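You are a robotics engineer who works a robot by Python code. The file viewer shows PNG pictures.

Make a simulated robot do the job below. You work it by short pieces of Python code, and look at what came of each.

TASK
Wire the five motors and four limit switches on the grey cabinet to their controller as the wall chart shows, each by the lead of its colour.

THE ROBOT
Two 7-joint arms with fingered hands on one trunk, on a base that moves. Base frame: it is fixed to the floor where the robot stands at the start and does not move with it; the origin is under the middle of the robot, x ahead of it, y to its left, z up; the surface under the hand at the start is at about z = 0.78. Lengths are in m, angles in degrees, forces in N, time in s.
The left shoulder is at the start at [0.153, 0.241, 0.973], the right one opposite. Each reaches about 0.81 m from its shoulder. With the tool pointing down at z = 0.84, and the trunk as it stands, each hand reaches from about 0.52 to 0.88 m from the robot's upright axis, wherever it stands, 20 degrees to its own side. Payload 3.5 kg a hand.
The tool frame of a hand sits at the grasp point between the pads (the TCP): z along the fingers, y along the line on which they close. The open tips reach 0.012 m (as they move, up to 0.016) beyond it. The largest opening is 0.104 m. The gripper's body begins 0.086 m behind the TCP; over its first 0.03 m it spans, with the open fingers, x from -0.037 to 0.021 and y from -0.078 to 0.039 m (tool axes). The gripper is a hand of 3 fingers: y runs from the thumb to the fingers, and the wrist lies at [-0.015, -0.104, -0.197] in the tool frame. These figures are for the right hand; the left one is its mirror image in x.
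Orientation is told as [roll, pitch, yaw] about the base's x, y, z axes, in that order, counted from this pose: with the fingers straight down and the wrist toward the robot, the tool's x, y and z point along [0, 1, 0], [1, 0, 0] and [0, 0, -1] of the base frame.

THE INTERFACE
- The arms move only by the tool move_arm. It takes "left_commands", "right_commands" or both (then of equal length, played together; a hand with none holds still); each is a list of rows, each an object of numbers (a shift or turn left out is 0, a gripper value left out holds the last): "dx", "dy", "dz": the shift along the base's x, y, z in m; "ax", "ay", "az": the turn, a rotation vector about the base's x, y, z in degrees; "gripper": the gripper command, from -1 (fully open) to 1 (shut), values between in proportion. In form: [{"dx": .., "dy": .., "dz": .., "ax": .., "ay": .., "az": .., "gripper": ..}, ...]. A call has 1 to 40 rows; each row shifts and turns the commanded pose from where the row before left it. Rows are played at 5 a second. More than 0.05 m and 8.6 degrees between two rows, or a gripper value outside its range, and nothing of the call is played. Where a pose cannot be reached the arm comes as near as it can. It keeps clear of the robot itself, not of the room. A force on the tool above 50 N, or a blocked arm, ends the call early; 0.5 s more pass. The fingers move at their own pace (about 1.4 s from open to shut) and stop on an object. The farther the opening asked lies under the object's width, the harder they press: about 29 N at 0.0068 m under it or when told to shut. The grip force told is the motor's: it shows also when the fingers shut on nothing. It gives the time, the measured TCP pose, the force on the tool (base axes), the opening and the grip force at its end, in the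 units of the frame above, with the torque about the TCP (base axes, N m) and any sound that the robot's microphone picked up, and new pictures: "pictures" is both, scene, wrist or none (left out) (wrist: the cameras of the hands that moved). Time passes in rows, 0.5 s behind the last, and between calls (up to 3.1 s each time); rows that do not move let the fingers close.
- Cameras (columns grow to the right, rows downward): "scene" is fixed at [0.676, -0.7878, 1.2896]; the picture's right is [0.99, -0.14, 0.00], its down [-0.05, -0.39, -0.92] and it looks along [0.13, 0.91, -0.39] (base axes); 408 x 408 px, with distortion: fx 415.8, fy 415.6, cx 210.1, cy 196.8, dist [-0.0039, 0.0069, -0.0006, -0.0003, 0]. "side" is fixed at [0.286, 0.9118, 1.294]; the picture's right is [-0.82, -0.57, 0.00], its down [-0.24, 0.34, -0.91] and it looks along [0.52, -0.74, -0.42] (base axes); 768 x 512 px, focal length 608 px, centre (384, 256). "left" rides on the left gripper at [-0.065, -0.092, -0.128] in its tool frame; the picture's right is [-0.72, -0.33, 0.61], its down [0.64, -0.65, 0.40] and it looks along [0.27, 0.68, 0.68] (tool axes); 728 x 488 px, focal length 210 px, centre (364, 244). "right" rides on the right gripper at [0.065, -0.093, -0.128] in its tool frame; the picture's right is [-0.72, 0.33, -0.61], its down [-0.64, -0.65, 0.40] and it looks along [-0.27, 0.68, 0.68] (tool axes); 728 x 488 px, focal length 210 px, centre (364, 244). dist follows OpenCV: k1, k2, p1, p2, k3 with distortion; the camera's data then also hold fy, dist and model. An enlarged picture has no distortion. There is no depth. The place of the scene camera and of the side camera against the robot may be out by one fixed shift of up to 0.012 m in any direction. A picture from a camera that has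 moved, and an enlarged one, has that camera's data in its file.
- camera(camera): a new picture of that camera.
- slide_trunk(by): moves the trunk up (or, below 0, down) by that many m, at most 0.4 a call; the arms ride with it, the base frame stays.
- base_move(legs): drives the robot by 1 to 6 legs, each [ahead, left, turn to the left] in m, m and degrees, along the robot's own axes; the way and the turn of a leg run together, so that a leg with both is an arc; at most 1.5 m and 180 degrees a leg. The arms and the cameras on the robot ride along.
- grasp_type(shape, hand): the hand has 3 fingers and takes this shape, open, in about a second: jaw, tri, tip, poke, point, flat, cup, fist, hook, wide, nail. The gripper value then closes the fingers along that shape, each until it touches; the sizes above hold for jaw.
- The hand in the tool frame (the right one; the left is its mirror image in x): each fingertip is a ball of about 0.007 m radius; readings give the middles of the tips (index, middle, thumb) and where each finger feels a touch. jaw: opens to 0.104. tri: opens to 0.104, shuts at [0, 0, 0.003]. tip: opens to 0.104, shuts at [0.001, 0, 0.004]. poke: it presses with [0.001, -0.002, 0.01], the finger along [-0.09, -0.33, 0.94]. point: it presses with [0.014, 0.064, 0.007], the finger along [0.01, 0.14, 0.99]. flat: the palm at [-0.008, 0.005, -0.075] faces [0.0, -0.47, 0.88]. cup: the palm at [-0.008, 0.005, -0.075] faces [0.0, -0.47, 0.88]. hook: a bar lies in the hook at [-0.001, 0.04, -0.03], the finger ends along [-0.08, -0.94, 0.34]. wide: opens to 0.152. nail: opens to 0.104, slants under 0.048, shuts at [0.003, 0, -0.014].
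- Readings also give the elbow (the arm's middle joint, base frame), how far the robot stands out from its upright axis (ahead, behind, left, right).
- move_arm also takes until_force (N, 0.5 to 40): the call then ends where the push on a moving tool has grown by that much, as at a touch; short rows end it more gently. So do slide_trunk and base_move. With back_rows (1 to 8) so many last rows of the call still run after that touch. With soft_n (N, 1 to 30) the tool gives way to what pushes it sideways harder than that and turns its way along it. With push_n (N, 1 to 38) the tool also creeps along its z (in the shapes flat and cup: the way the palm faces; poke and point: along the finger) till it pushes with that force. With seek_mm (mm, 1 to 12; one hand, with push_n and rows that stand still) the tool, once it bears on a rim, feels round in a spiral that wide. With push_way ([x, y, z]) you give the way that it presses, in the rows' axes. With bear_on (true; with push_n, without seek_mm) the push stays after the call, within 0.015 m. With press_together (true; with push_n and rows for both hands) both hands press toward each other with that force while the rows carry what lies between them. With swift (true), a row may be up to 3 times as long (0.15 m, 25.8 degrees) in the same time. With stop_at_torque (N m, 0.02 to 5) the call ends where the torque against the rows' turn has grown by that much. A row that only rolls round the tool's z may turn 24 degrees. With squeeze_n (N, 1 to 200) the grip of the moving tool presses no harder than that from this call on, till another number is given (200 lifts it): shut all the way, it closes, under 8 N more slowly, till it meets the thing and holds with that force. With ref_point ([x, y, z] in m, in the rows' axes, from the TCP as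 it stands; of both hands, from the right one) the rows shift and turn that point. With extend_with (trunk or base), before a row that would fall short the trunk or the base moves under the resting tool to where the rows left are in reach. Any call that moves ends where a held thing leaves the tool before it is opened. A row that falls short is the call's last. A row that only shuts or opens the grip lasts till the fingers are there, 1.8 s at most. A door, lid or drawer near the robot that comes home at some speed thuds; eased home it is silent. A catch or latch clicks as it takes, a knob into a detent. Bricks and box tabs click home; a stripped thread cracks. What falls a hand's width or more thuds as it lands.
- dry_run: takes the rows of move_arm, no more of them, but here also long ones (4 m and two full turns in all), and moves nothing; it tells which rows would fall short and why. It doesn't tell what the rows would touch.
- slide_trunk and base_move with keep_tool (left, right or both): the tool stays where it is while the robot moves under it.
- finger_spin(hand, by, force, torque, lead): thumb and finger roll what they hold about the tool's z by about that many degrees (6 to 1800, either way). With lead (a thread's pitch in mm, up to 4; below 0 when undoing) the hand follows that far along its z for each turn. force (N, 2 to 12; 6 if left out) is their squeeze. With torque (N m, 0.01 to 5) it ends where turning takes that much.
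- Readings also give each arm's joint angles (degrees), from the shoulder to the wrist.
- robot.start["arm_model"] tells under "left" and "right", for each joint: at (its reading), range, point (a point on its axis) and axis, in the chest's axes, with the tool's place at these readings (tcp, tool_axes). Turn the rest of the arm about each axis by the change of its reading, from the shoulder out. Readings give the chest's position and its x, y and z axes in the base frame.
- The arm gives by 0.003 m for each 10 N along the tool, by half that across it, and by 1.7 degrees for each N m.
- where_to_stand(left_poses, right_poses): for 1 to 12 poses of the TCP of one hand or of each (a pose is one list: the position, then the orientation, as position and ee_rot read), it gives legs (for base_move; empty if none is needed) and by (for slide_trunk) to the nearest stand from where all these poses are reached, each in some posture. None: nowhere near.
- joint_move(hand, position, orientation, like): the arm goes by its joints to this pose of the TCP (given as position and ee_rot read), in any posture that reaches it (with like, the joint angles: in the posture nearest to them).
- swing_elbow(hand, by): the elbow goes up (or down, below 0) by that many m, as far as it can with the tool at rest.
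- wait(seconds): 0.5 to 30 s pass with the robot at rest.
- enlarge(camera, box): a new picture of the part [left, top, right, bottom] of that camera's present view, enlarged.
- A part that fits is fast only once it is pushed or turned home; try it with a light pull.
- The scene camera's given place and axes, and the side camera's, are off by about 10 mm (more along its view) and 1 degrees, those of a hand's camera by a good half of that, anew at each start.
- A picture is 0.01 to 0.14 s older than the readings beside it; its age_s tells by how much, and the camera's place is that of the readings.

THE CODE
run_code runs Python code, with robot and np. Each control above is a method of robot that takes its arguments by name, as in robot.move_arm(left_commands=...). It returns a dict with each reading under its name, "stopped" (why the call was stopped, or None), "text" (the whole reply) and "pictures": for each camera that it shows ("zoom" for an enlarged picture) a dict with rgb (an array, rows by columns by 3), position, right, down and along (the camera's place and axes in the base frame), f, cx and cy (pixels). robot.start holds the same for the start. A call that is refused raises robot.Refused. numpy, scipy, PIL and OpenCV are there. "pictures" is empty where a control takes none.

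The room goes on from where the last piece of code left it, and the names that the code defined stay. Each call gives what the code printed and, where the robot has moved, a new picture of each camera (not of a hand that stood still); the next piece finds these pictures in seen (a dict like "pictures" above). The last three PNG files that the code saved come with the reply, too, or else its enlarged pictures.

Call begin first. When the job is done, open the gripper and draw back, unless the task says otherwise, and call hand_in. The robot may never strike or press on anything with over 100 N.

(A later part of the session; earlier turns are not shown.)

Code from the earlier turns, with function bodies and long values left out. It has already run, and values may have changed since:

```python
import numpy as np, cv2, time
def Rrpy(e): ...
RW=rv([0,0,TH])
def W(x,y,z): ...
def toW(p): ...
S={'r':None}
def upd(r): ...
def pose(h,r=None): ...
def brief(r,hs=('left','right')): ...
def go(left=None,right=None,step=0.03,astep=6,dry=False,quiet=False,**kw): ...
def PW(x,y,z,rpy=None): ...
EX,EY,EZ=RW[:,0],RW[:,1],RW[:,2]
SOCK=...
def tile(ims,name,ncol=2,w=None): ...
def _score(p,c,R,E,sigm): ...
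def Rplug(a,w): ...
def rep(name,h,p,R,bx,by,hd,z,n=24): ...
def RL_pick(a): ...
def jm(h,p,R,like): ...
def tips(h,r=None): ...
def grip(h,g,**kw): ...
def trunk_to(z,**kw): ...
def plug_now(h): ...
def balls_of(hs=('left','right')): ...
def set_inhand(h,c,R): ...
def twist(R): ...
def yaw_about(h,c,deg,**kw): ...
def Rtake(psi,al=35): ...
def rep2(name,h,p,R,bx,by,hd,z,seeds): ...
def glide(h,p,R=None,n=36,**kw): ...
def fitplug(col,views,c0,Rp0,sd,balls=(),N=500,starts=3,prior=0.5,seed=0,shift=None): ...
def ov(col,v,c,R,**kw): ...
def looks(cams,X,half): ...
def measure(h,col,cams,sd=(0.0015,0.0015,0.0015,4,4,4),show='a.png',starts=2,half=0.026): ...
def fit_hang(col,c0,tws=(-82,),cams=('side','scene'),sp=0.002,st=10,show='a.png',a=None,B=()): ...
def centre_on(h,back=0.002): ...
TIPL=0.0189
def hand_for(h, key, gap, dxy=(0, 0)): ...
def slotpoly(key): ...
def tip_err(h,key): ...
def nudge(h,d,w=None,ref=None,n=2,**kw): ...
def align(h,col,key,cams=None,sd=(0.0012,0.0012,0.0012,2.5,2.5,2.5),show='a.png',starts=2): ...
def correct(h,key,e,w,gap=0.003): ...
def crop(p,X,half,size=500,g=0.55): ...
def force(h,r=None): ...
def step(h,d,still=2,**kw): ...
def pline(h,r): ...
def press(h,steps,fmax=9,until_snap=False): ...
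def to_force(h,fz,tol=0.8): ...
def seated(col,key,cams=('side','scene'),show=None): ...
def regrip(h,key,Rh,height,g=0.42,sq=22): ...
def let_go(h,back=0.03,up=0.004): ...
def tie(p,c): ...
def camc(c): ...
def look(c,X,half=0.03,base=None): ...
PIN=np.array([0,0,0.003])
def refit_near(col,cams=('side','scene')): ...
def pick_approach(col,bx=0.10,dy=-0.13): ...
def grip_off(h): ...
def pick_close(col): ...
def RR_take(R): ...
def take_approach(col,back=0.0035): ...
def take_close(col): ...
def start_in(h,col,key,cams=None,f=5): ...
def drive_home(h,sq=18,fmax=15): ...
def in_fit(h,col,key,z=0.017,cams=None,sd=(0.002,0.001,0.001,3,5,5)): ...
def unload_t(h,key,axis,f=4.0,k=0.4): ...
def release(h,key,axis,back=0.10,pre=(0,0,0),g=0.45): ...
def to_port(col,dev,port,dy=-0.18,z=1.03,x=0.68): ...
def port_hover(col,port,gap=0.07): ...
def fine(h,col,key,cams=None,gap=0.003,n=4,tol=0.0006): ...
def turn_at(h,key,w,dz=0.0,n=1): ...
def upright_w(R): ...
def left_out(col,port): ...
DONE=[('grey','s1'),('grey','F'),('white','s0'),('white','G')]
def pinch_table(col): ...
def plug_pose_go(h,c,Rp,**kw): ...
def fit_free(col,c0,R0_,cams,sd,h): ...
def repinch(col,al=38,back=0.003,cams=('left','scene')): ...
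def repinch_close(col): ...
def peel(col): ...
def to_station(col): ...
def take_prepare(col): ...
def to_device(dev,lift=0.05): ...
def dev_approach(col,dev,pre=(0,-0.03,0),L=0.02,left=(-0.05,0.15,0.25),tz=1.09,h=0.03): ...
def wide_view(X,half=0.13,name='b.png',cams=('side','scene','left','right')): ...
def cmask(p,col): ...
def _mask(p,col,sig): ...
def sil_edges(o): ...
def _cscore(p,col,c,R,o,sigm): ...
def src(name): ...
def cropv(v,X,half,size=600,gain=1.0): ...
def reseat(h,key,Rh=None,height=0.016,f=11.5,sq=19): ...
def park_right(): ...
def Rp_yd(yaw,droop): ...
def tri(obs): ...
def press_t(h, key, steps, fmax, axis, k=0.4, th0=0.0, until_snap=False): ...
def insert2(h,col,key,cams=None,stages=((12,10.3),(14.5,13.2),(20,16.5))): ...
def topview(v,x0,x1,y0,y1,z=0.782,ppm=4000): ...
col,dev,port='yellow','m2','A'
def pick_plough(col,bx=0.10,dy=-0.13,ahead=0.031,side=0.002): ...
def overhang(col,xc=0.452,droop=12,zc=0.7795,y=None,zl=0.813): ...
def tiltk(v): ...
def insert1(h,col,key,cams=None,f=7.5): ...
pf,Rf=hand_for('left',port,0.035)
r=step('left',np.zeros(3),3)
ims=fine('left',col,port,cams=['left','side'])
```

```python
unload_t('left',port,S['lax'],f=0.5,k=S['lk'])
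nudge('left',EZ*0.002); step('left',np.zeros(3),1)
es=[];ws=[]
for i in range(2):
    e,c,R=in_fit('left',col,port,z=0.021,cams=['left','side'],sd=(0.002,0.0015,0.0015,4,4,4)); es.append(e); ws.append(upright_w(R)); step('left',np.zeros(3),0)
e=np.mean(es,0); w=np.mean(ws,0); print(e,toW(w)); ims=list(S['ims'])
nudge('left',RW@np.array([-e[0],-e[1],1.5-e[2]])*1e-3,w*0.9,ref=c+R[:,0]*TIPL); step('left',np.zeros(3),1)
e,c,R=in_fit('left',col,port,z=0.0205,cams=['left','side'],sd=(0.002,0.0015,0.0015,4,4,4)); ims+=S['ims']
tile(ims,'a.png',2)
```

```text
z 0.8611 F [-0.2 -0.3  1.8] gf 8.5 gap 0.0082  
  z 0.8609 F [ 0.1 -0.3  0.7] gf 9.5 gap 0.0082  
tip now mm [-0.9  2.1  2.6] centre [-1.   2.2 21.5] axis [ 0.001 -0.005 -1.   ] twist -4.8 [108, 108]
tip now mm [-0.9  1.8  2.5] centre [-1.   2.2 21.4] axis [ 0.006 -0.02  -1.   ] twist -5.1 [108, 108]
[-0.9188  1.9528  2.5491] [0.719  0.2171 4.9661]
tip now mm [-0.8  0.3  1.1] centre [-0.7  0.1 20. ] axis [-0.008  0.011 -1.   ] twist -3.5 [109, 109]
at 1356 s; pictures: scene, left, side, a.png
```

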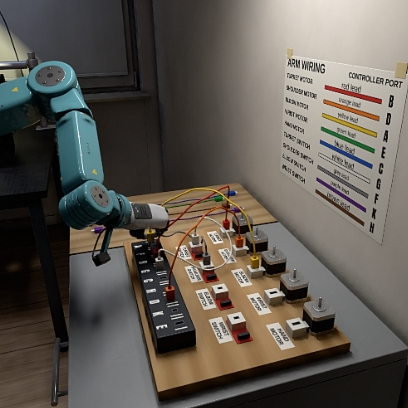

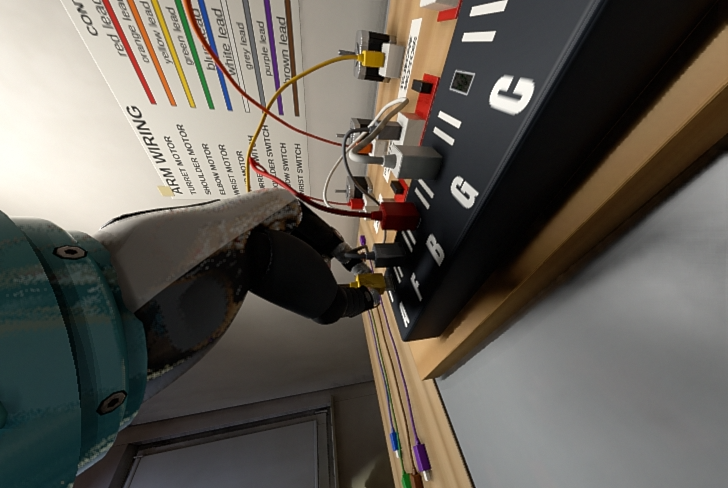

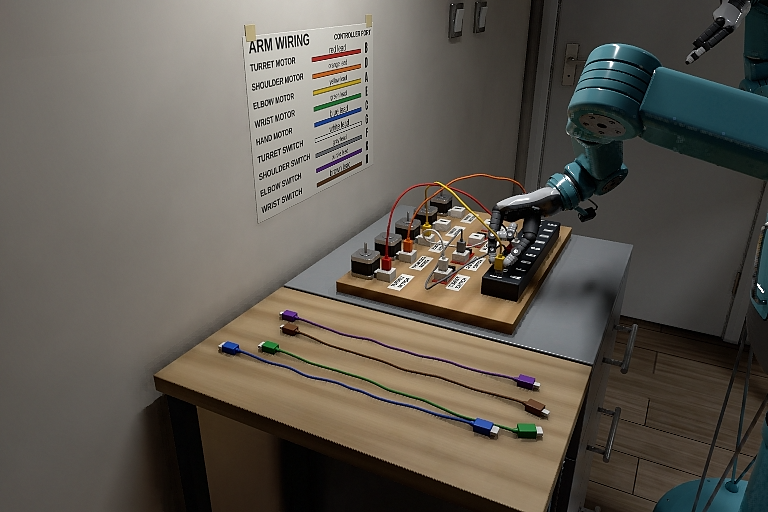

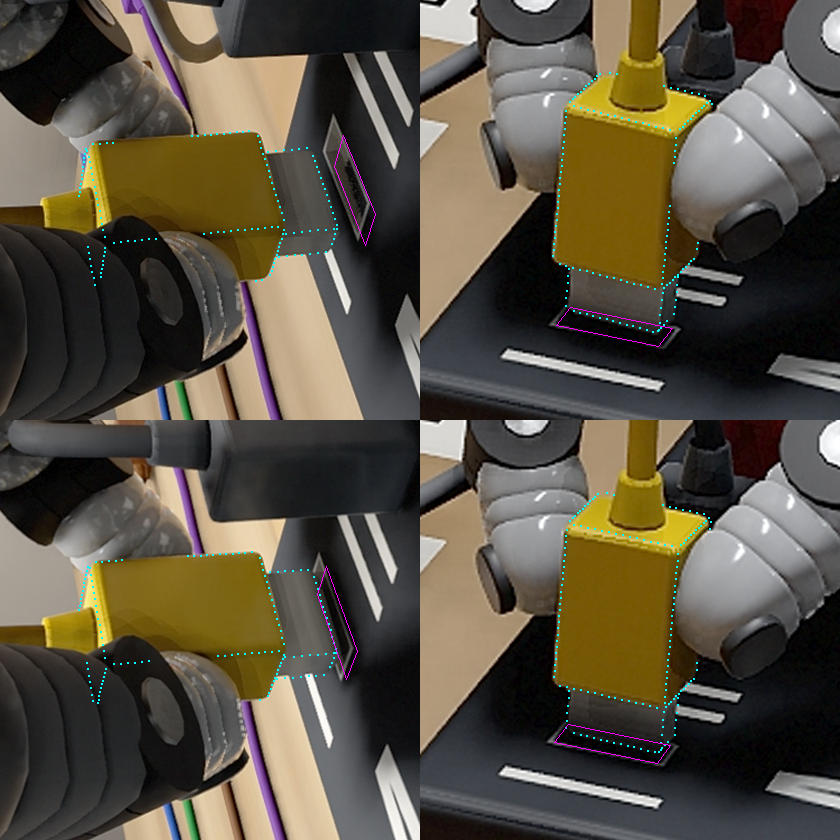

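```python
nudge('left',RW@np.array([0.0006,-0.0007,0.0005]),EZ*2.8,ref=c+R[:,0]*TIPL); step('left',np.zeros(3),1)
S['lax'],S['lk']=tiltk(-EY*0.33-EX*0.12)
e=insert1('left',col,port,cams=['left','side']); tile(S['ims'],'a.png',2)
print(np.round(toW(tips('left')[[0,2]]-SOCK[port])*1e3,1)); print(src('find_slot')); print(src('slotpoly'))
```

```text
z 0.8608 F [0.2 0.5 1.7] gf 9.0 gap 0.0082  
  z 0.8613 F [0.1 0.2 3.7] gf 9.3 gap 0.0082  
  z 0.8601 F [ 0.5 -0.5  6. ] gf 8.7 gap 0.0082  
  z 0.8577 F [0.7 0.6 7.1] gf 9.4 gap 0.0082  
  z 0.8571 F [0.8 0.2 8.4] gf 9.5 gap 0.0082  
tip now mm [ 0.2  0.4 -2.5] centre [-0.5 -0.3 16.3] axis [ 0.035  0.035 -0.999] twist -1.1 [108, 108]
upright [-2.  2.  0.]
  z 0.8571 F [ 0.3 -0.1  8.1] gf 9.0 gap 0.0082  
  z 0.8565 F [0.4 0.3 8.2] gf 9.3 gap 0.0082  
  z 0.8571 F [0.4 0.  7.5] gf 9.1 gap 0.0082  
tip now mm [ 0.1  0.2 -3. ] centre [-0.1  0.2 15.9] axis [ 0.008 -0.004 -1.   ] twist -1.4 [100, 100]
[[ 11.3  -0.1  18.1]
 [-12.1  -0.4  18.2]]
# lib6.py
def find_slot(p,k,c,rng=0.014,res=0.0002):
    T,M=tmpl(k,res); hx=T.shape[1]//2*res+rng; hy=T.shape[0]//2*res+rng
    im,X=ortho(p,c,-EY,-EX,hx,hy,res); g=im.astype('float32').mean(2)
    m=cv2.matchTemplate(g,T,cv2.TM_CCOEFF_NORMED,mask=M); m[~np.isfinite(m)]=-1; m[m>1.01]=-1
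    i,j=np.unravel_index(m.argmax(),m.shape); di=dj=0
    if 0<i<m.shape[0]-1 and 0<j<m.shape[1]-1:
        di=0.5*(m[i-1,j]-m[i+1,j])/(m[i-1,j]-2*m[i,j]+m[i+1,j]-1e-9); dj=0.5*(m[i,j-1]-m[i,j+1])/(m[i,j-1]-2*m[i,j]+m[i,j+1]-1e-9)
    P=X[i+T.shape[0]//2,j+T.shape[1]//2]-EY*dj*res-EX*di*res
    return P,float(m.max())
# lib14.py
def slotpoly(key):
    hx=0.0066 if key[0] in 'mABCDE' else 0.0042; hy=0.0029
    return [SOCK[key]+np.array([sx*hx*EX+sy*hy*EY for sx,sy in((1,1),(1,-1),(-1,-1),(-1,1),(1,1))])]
at 1364 s; pictures: scene, left, side, a.png
```

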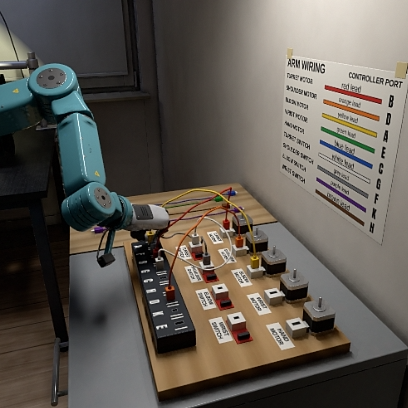

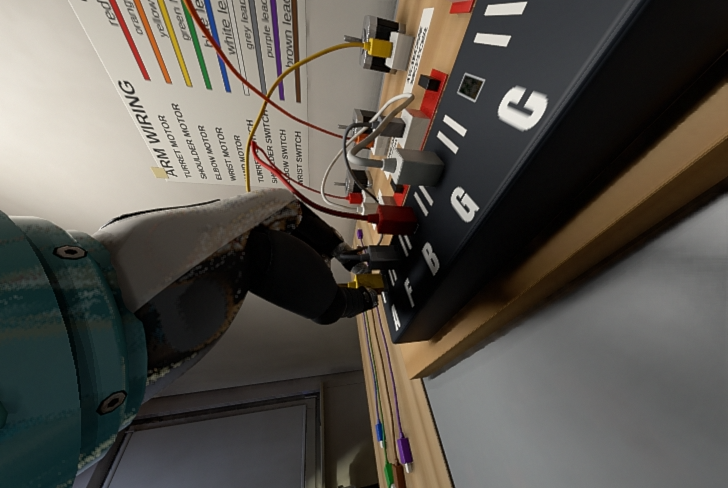

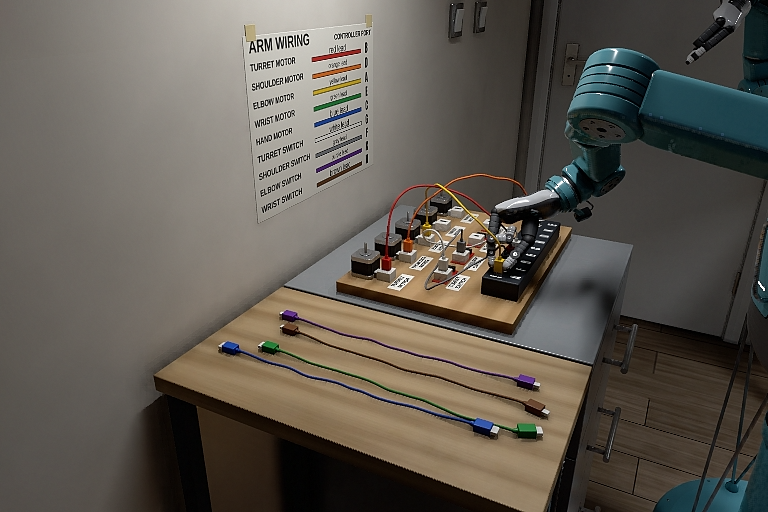

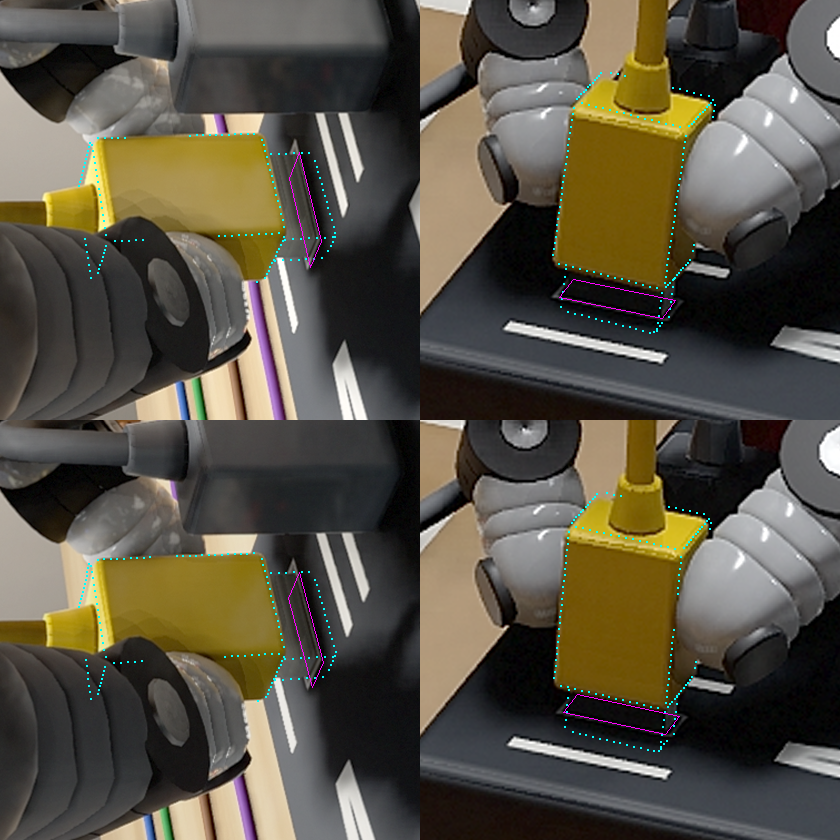

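```python
S['lax'],S['lk']=tiltk(-EY*0.15+EX*0.03); S['th']=S['lk']*8.5; S['ins']=(S['lax'],S['lk'],0.0)
e=insert2('left',col,port,cams=['left','side']); tile(S['ims'][-6:],'a.png',2); brief(S['r'],['left'])
```

```text
left tips [[-0.0006, 0.0096, 0.0041], [0.0082, -0.002, -0.0583], [0.003, -0.0134, 0.0023]] gap 0.0083 gf 12.2 F [0.0, 0.3, 6.0] {'left_touch': [[0.0, 0.0062, 0.0037], None, [0.0019, -0.009, 0.0028]]}
  z 0.8566 F [ 0.2 -0.1  6.2] gf 12.3 gap 0.0084  
  z 0.856 F [ 0.6 -0.4  8.7] gf 11.7 gap 0.0084  
  z 0.8556 F [ 0.7  0.1 10.9] gf 11.9 gap 0.0084  
tip now mm [-0.1 -0.2 -3.7] centre [ 0.1  0.5 15.2] axis [-0.01  -0.04  -0.999] twist -1.6 [96, 96]
upright [ 2.3 -0.5  0. ]
  z 0.8558 F [ 0.8  0.3 10.4] gf 11.6 gap 0.0084  
  z 0.8557 F [ 1.3 -0.2 10.8] gf 12.3 gap 0.0084  
left tips [[-0.0091, 0.0102, 0.0054], [0.0082, -0.002, -0.0583], [0.0043, -0.0108, 0.0024]] gap 0.0075 gf 14.3 F [0.8, 1.0, 9.0] {'left_touch': [[-0.0078, 0.007, 0.0054], None, [0.003, -0.0063, 0.0015]]}
  z 0.8538 F [ 0.5  0.8 10.4] gf 14.4 gap 0.0072  
  z 0.8545 F [ 1.1  0.3 11.8] gf 14.6 gap 0.0072  
  z 0.8535 F [ 0.6  0.8 13.5] gf 14.4 gap 0.0072  
tip now mm [-0.3  0.4 -3.6] centre [ 2.4  0.2 15.1] axis [-0.144  0.009 -0.99 ] twist -0.5 [86, 86]
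upright [-0.5 -8.3  0. ]
  z 0.853 F [ 1.9  0.5 12.5] gf 14.5 gap 0.0071  
  z 0.8518 F [ 1.4  1.2 11.4] gf 14.5 gap 0.0068  
left tips [[-0.0021, 0.0127, 0.0048], [0.0082, -0.002, -0.0583], [0.0085, -0.0093, 0.0015]] gap 0.0055 gf 20.1 F [2.8, -2.6, 5.5] {'left_touch': [[-0.0007, 0.0079, 0.0041], None, [0.0072, -0.0032, 0.0012]]}
  z 0.8501 F [ 2.8 -3.5  7.5] gf 20.2 gap 0.0051  
  z 0.8498 F [ 2.8 -3.7  9.4] gf 20.1 gap 0.0051  
  z 0.8497 F [ 2.3 -3.5  9.9] gf 20.3 gap 0.0051  
  z 0.848 F [ 2.8 -3.6 11.7] gf 20.2 gap 0.0051  
  z 0.8476 F [ 2.4 -3.9 14.5] gf 20.0 gap 0.0052  
  z 0.8471 F [ 3.3 -4.4 15.8] gf 19.6 gap 0.0052  
  z 0.8469 F [ 3.1 -3.4 16.2] gf 20.0 gap 0.0051  
tip now mm [-0.5  0.2 -4.9] centre [ 2.1  1.2 13.7] axis [-0.141 -0.057 -0.988] twist -0.7 [86, 86]
upright [ 3.3 -8.1  0. ]
  z 0.847 F [ 3.6 -4.1 16.1] gf 19.5 gap 0.0051  
  z 0.8446 F [ 4.8 -4.5 13.8] gf 19.7 gap 0.0051  
heard []
tips [[12.7, -4.0, 8.4], [-10.8, -0.5, 11.4]]
left W [ 0.6581 -0.0622  0.8446] rpyW [ 42.5 -24.6   4.1] F [5.9, -4.2, 13.7] gap 0.0051 gf 19.7 q [116.3, 5.9, -132.0, 110.0, 46.5, -110.0, 108.8] elbW [0.52 0.02 1.13]
at 1379 s; pictures: scene, left, side, a.png
```

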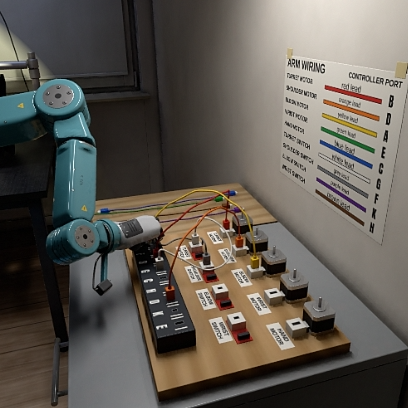

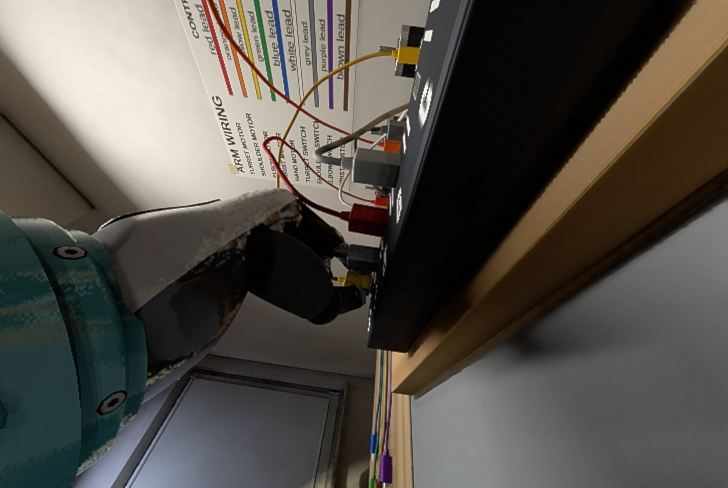

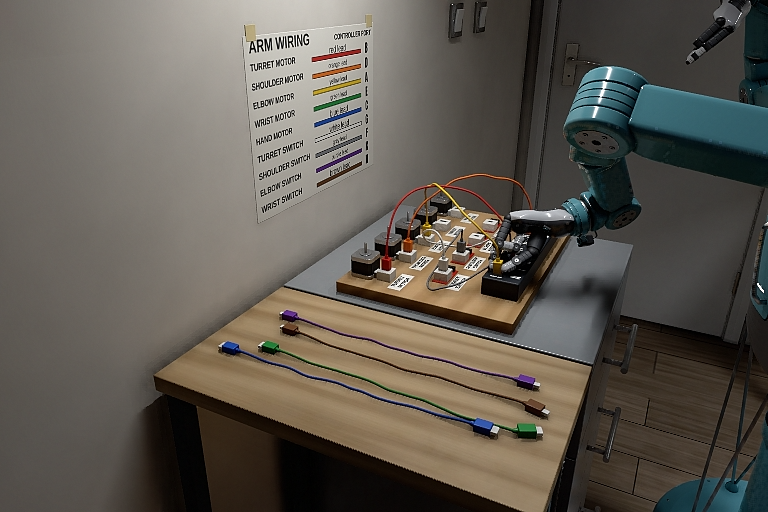

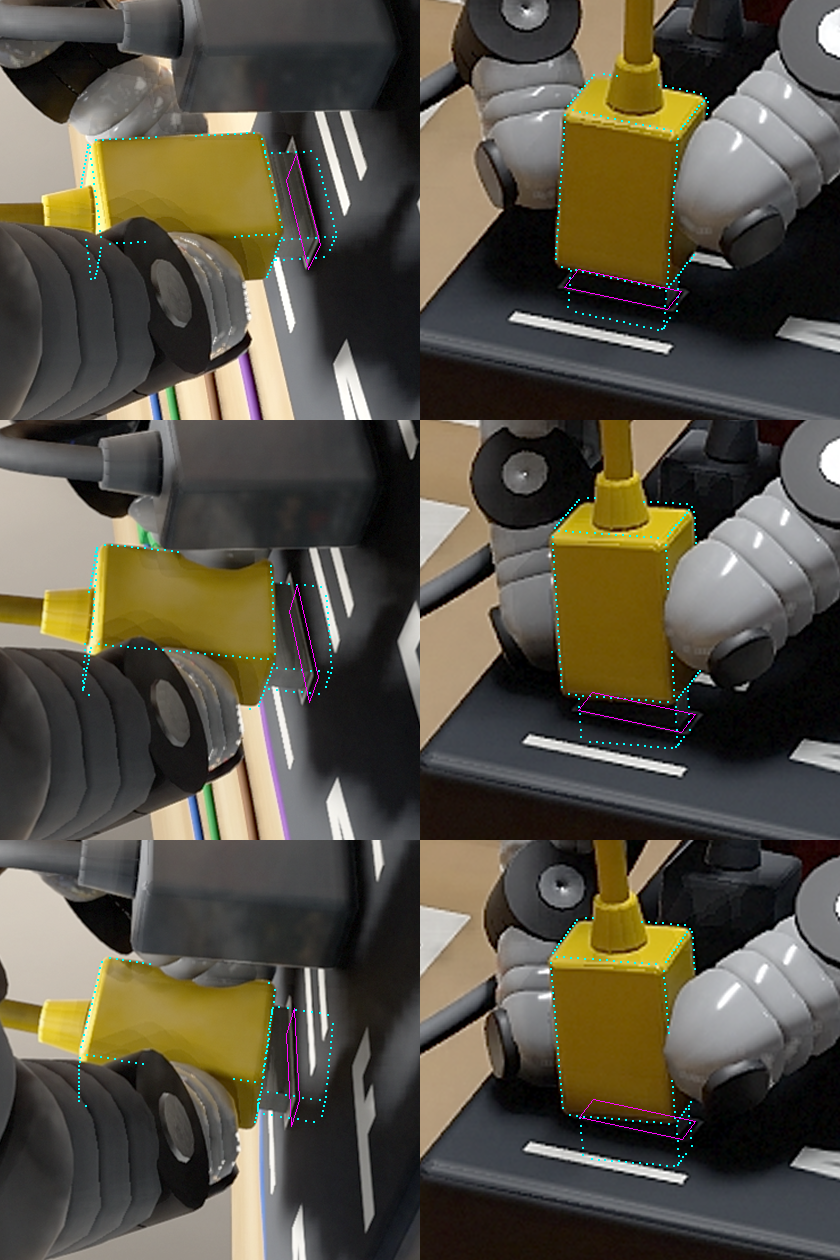

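```python
print(S['r']['left_fingertips'],S['r']['left_touch'])
e,c,R=in_fit('left',col,port,z=0.013,cams=['left','side'],sd=(0.002,0.001,0.001,3,4,6)); tile(S['ims'],'a.png',2)
wide_view(SOCK[port]+EZ*0.02-EY*0.02,0.05,cams=('side','scene'))
```

```text
[[-0.0021, 0.0127, 0.0048], [0.0082, -0.002, -0.0583], [0.0101, -0.0071, -0.0008]] [[0.0006, 0.009, 0.0041], None, [0.0089, -0.0028, 0.0011]]
tip now mm [ 0.6  0.3 -6.4] centre [ 1.6  0.5 12.4] axis [-0.052 -0.016 -0.999] twist 2.7 [90, 85]
at 1379 s; pictures: a.png, b.png
```

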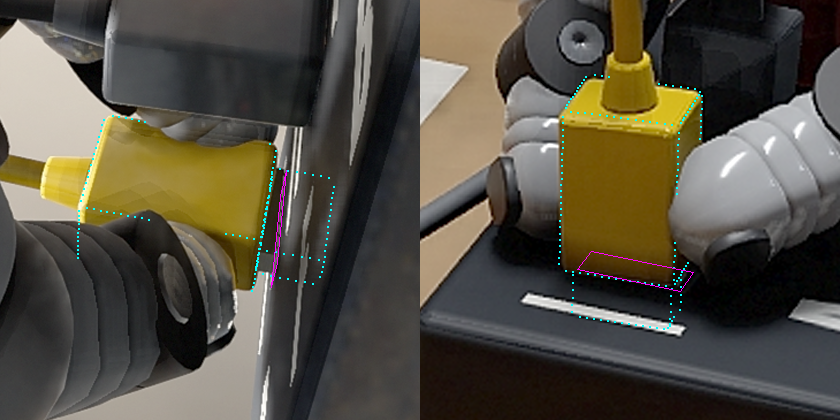

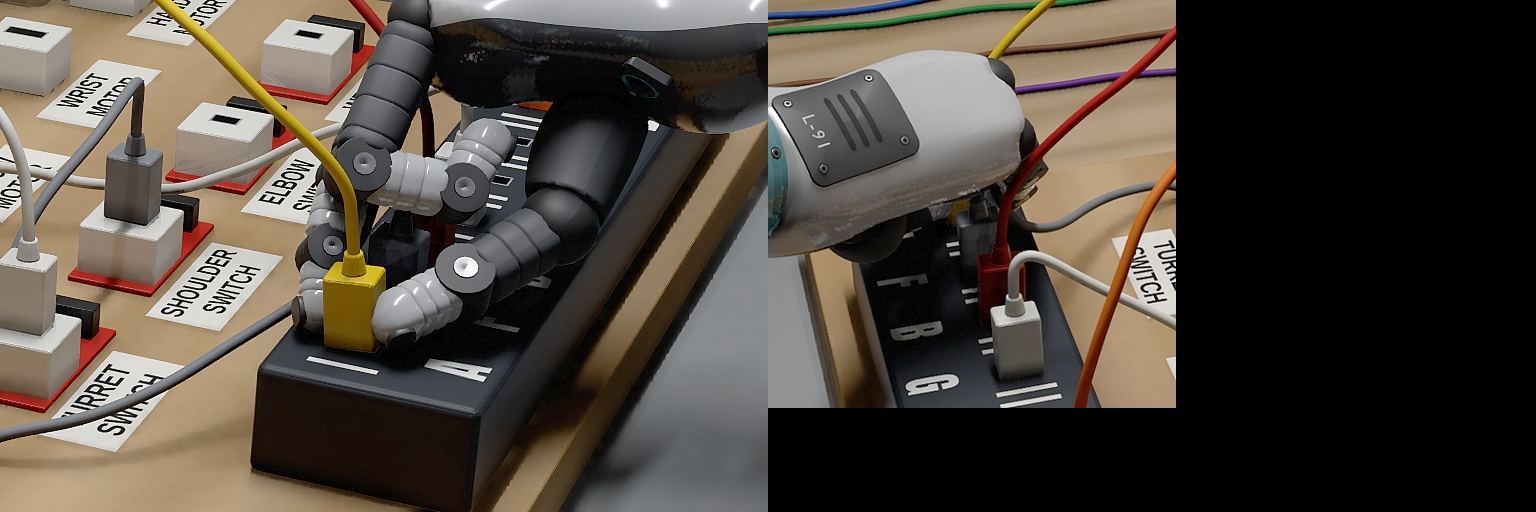

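```python
S['th']=0
unload_t('left',port,-EY,f=5,k=0)
grip('left',1,squeeze_n=6); nudge('left',EZ*0.002); grip('left',0.62); nudge('left',EZ*0.005)
Rh=RW@Rrpy([42,-5,-1])
go(left=(SOCK[port]+EZ*0.0175-Rh@PIN,Rh),step=0.004,astep=3,until_force=3)
e,c,R=in_fit('left',col,port,z=0.013,cams=['left','side'],sd=(0.002,0.001,0.001,3,4,6)); tile(S['ims'],'a.png',2)
print(np.round(toW(tips('left')[[0,2]]-SOCK[port])*1e3,1))
```

```text
z 0.8462 F [ 4.8 -4.1  7.5] gf 19.8 gap 0.0051  
  z 0.8467 F [ 4.4 -4.8  4.5] gf 19.8 gap 0.0049  
left tips [[-0.0032, 0.0131, 0.0062], [0.0082, -0.002, -0.0583], [0.008, -0.009, 0.0017]] gap 0.0037 gf 7.8 F [1.8, -2.3, 7.3] {'left_touch': [[-0.001, 0.0074, 0.0053], None, [0.0063, -0.0049, 0.0032]]}
left tips [[-0.0005, 0.0177, 0.0043], [0.0093, -0.0049, -0.0478], [0.0025, -0.0158, 0.0028]] gap 0.0213 gf 0.0 F [-0.3, 3.3, 7.9] {'left_touch': [None, None, [0.0001, -0.0184, 0.0119]]}
left W [ 0.6582 -0.0598  0.8547] rpyW [41.4 -4.8 -1.2] F [0.2, 0.0, -0.3] gap 0.0234 gf 0.1 q [121.8, 13.3, -126.6, 110.2, 55.5, -95.5, 87.5] elbW [0.51 0.05 1.16]
tip now mm [ 0.3  0.2 -5.6] centre [-0.8  1.6 13.2] axis [ 0.059 -0.077 -0.995] twist 0.8 [124, 124]
[[ 16.2  -1.2  16.5]
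 [-24.5  -3.4  10.8]]
at 1387 s; pictures: scene, left, side, a.png
```

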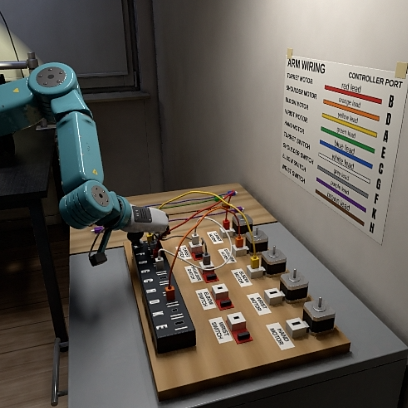

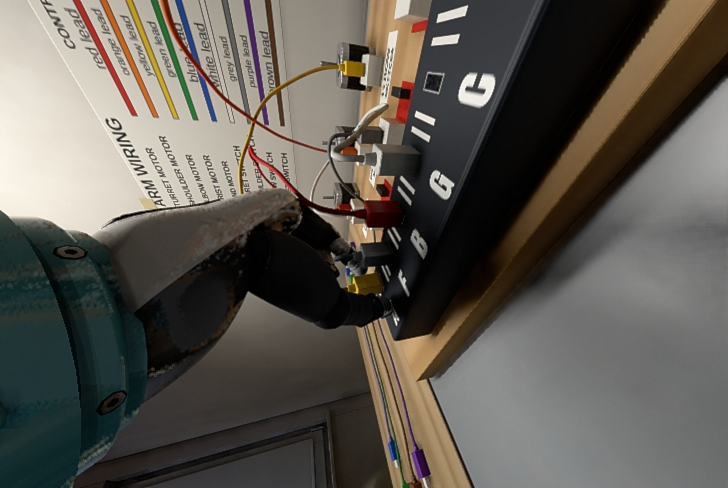

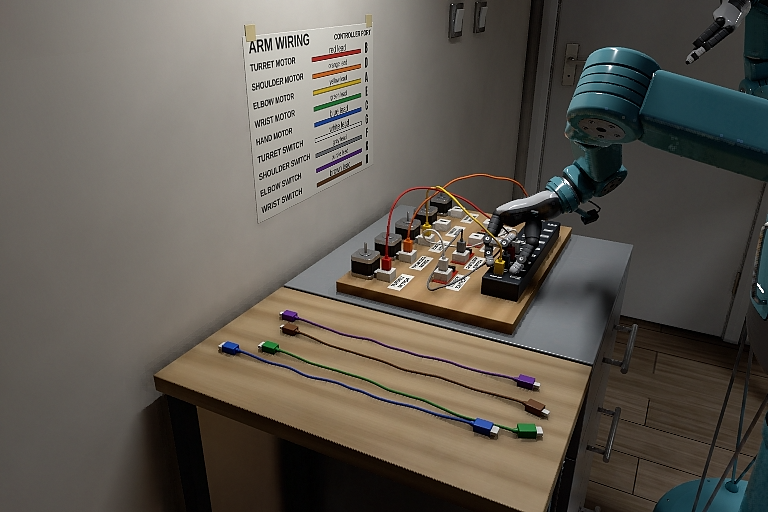

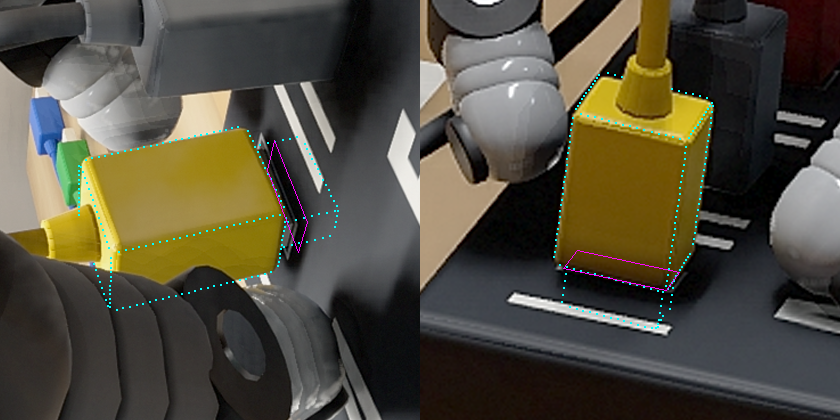

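```python
print(S['r']['left_fingertips'])
nudge('left',EZ*0.005); grip('left',0.5); step('left',np.zeros(3),2); grip('left',0.62)
es=[]
for i in range(3):
    step('left',np.zeros(3),0); es.append(tips('left')[[0,2]].mean(0)-SOCK[port]-EZ*0.0175-EY*0.001)
e=np.mean(es,0); print(np.round(toW(e)*1e3,1)); nudge('left',-e); step('left',np.zeros(3),1)
print(np.round(toW(tips('left')[[0,2]]-SOCK[port])*1e3,1))
grip('left',1,squeeze_n=6); grip('left',1,squeeze_n=12)
print(np.round(toW(tips('left')[[0,2]]-SOCK[port])*1e3,1))
e,c,R=in_fit('left',col,port,z=0.013,cams=['left','side'],sd=(0.002,0.001,0.001,3,4,6)); tile(S['ims'],'a.png',2)
```

```text
[[0.0009, 0.0167, 0.0043], [0.0091, -0.0041, -0.0472], [-0.0029, -0.0243, 0.004]]
left tips [[-0.0005, 0.0194, 0.0034], [0.0091, -0.0041, -0.0472], [0.0, -0.0204, 0.0033]] gap 0.0259 gf 0.1 F [-0.2, 0.2, 0.1] {}
left tips [[-0.0005, 0.0153, 0.0029], [0.0093, -0.0043, -0.0493], [-0.0007, -0.0145, 0.0014]] gap 0.0208 gf 0.1 F [-0.5, -0.7, -0.3] {'left_touch': [None, None, [0.001, -0.0078, 0.0025]]}
[-1.6 -3.9  2.5]
[[ 18.7   0.1  17.6]
 [-15.2   0.4  15.4]]
left tips [[-0.0008, 0.0104, 0.0038], [0.009, -0.0042, -0.0499], [0.0003, -0.0146, 0.0024]] gap 0.0084 gf 5.8 F [-0.5, -0.4, 0.7] {'left_touch': [[-0.0001, 0.0067, 0.0039], None, [0.0002, -0.0076, 0.0038]]}
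left tips [[-0.0008, 0.0104, 0.0038], [0.0095, -0.0029, -0.0572], [-0.0001, -0.0132, 0.0037]] gap 0.0073 gf 12.2 F [-0.8, -0.7, -0.1] {'left_touch': [[-0.0013, 0.0071, 0.0043], None, [0.0006, -0.0083, 0.0041]]}
[[ 12.5   0.   16.7]
 [-11.1   1.   15.2]]
tip now mm [ 0.4  0.  -6.5] centre [ 0.2  0.1 12.4] axis [ 0.008 -0.007 -1.   ] twist 1.3 [96, 90]
at 1394 s; pictures: scene, left, side, a.png
```

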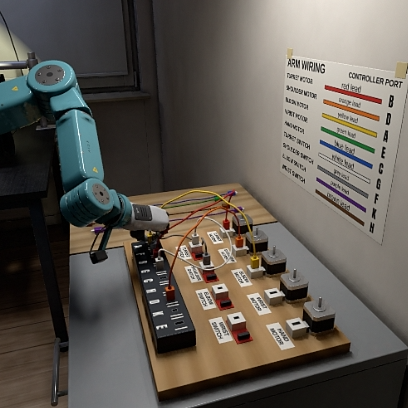

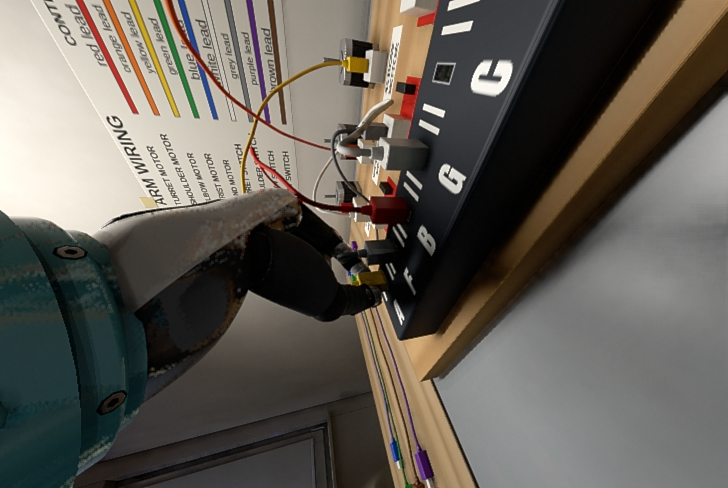

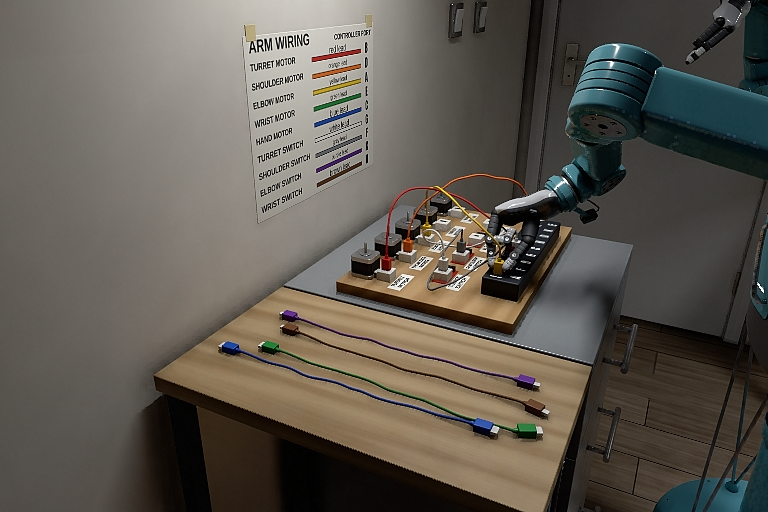

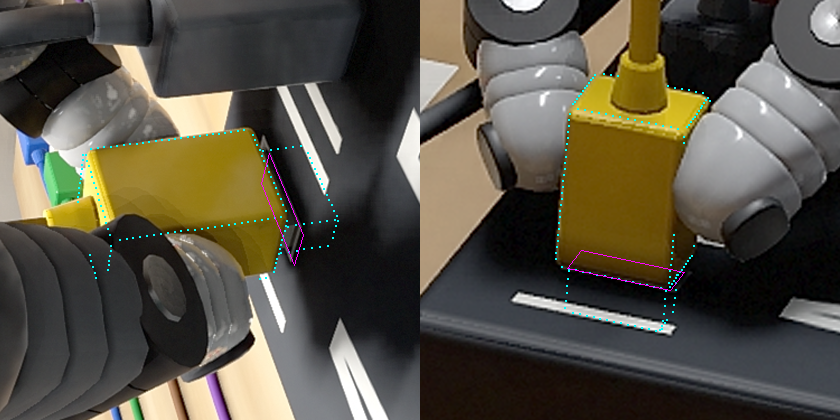

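```python
_upd0=upd
def upd(r):
    if r.get('heard'): print('   << heard',r['heard'],'>>'); S.setdefault('allheard',[]).append((r.get('time'),r['heard']))
    return _upd0(r)
S['th']=0; S['heard']=[]
press_t('left',port,[0.0012]*10,10.5,*tiltk(-EY*0.2))
e,c,R=in_fit('left',col,port,z=0.012,cams=['left','side'],sd=(0.002,0.001,0.001,3,4,6)); tile(S['ims'],'a.png',2)
print(S['r']['left_fingertips'],np.round(toW(tips('left')[[0,2]]-SOCK[port])*1e3,1))
```

```text
z 0.8557 F [-0.4 -0.8  2.2] gf 12.0 gap 0.0072  
  z 0.8549 F [-0.6 -0.4  4.1] gf 12.5 gap 0.0072  
  z 0.8545 F [ 0.2 -1.2  5.9] gf 12.0 gap 0.0072  
   << heard snap >>
  z 0.855 F [-0.1 -0.6  6.6] gf 12.6 gap 0.0072 snap 
  z 0.8547 F [-0.5 -0.2  7.8] gf 12.1 gap 0.0071  
  z 0.8522 F [ 0.4 -1.  10. ] gf 12.0 gap 0.0071  
  z 0.8525 F [ 0.1 -1.2 10.6] gf 12.2 gap 0.0071  
tip now mm [ 0.1 -1.3 -7.4] centre [ 0.2  0.9 11.4] axis [-0.006 -0.119 -0.993] twist -1.9 [80, 80]
[[-0.0008, 0.0104, 0.0038], [0.0074, -0.0017, -0.059], [0.0021, -0.0131, 0.0032]] [[ 10.4  -0.1  13.5]
 [-13.1   2.2  12.9]]
at 1399 s; pictures: scene, left, side, a.png
```

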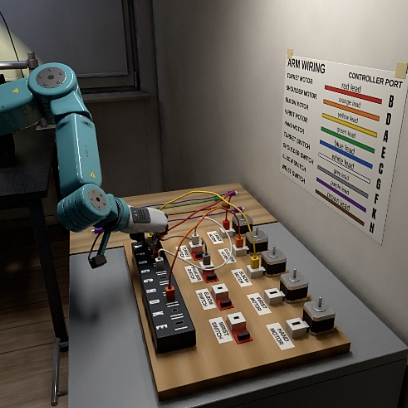

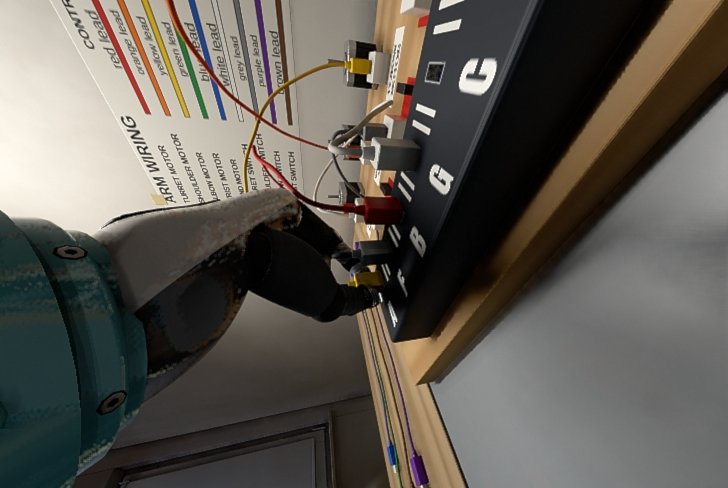

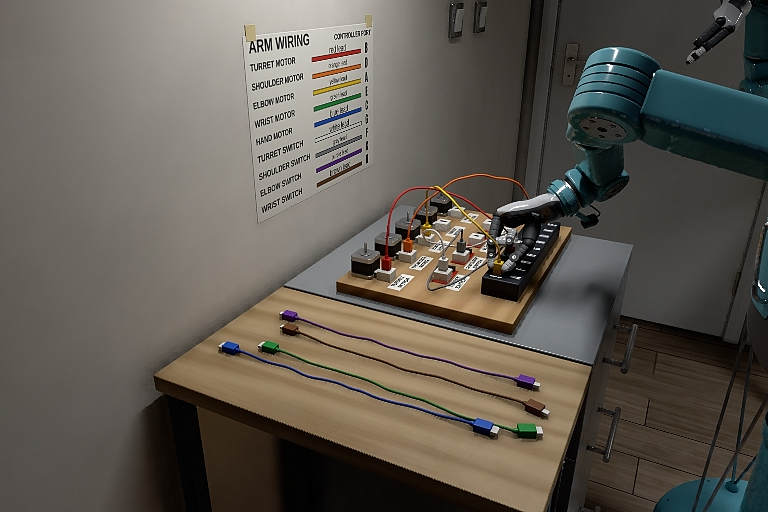

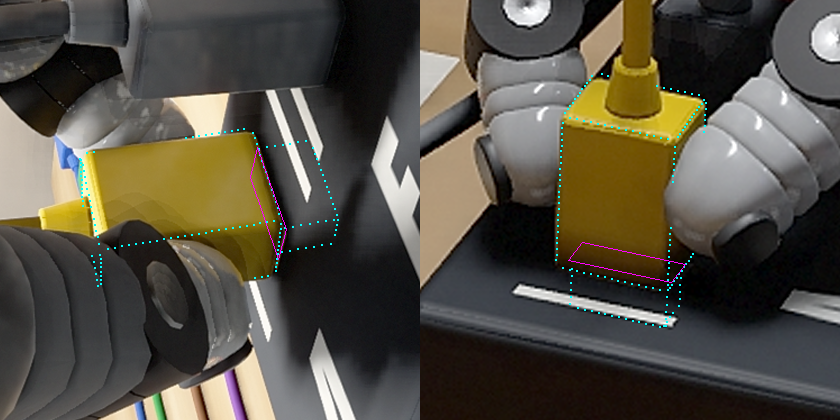

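```python
turn_at('left',port,EX*3.0,0,2); press_t('left',port,[0.001]*3,10.5,*tiltk(-EY*0.2))
code='''
def left_out(col,port):
    unload_t('left',port,S['lax'],f=2.5,k=0.15)
    grip('left',0.6); nudge('left',EZ*0.02,n=4)
    p,R=pose('left'); r=nudge('left',-R[:,2]*0.025+EZ*0.015-EX*0.015,n=6,until_force=2.5)
    if not r['stopped']: r=nudge('left',-EX*0.045+EZ*0.035,n=8,until_force=2.5)
    if r['stopped']: brief(r,['left']); return
    y=toW(pose('left')[0])[1]
    r=go(left=(W(0.575,y-0.01,1.02),None),step=0.012,until_force=2.5,quiet=True)
    if not r['stopped']: go(left=PW(0.56,y+0.05,1.12,[15,0,0]),step=0.02)
'''
open('lib40.py','w').write(code); exec(code)
left_out(col,port); DONE.append(('yellow','A'))
ims=[]
for c_,k_ in [('yellow','A'),('grey','F'),('red','B'),('yellow','m2'),('grey','s1'),('red','m0')]: ims+=seated(c_,k_)
tile(ims,'a.png',4,w=360)
wide_view(W(0.75,-0.15,0.9),0.16,cams=('side','scene'))
```

```text
z 0.8525 F [ 0.1 -2.1 10. ] gf 11.5 gap 0.0071  
  z 0.8531 F [ 0.1 -0.8  9.9] gf 12.1 gap 0.0071  
  z 0.8529 F [ 0.  -1.3 10.6] gf 12.2 gap 0.0071  
  z 0.8531 F [ 0.3 -0.7  4.6] gf 12.0 gap 0.0071  
  z 0.8534 F [-0.5 -0.7  3.5] gf 11.9 gap 0.0071  
left tips [[-0.0001, 0.0171, 0.0037], [0.0091, -0.0032, -0.047], [0.0002, -0.0185, 0.003]] gap 0.0222 gf 0.0 F [-0.5, 0.1, -0.5] {}
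left W [ 0.5597 -0.024   1.1205] rpyW [15.4 -0.1 -0.2] F [0.1, -0.2, -0.2] gap 0.0221 gf 0.1 q [156.7, 45.2, -100.5, 120.6, 95.8, -96.9, 64.9] elbW [0.36 0.2  1.27]
seat yellow A centre-socket mm [ 0.38  0.14 11.46] proud 0.56 rot [ 1.3 -4.5  1.2] score 92
seat grey F centre-socket mm [ 0.04 -0.38 10.68] proud -0.22 rot [-0.5  0.3  1.3] score 80
seat red B centre-socket mm [ 0.97  0.23 11.41] proud 0.51 rot [ 1.5  2.9 -3.3] score 81
seat yellow m2 centre-socket mm [ 0.07  0.02 11.07] proud 0.17 rot [-0.4 -1.9  0.5] score 111
seat grey s1 centre-socket mm [ 0.12  0.06 10.74] proud -0.16 rot [ 1.3 -1.6  0. ] score 136
seat red m0 centre-socket mm [ 0.14 -0.01 11.27] proud 0.37 rot [ 2.1 -1.1  0.6] score 137
at 1415 s; pictures: scene, left, side, a.png, b.png
```

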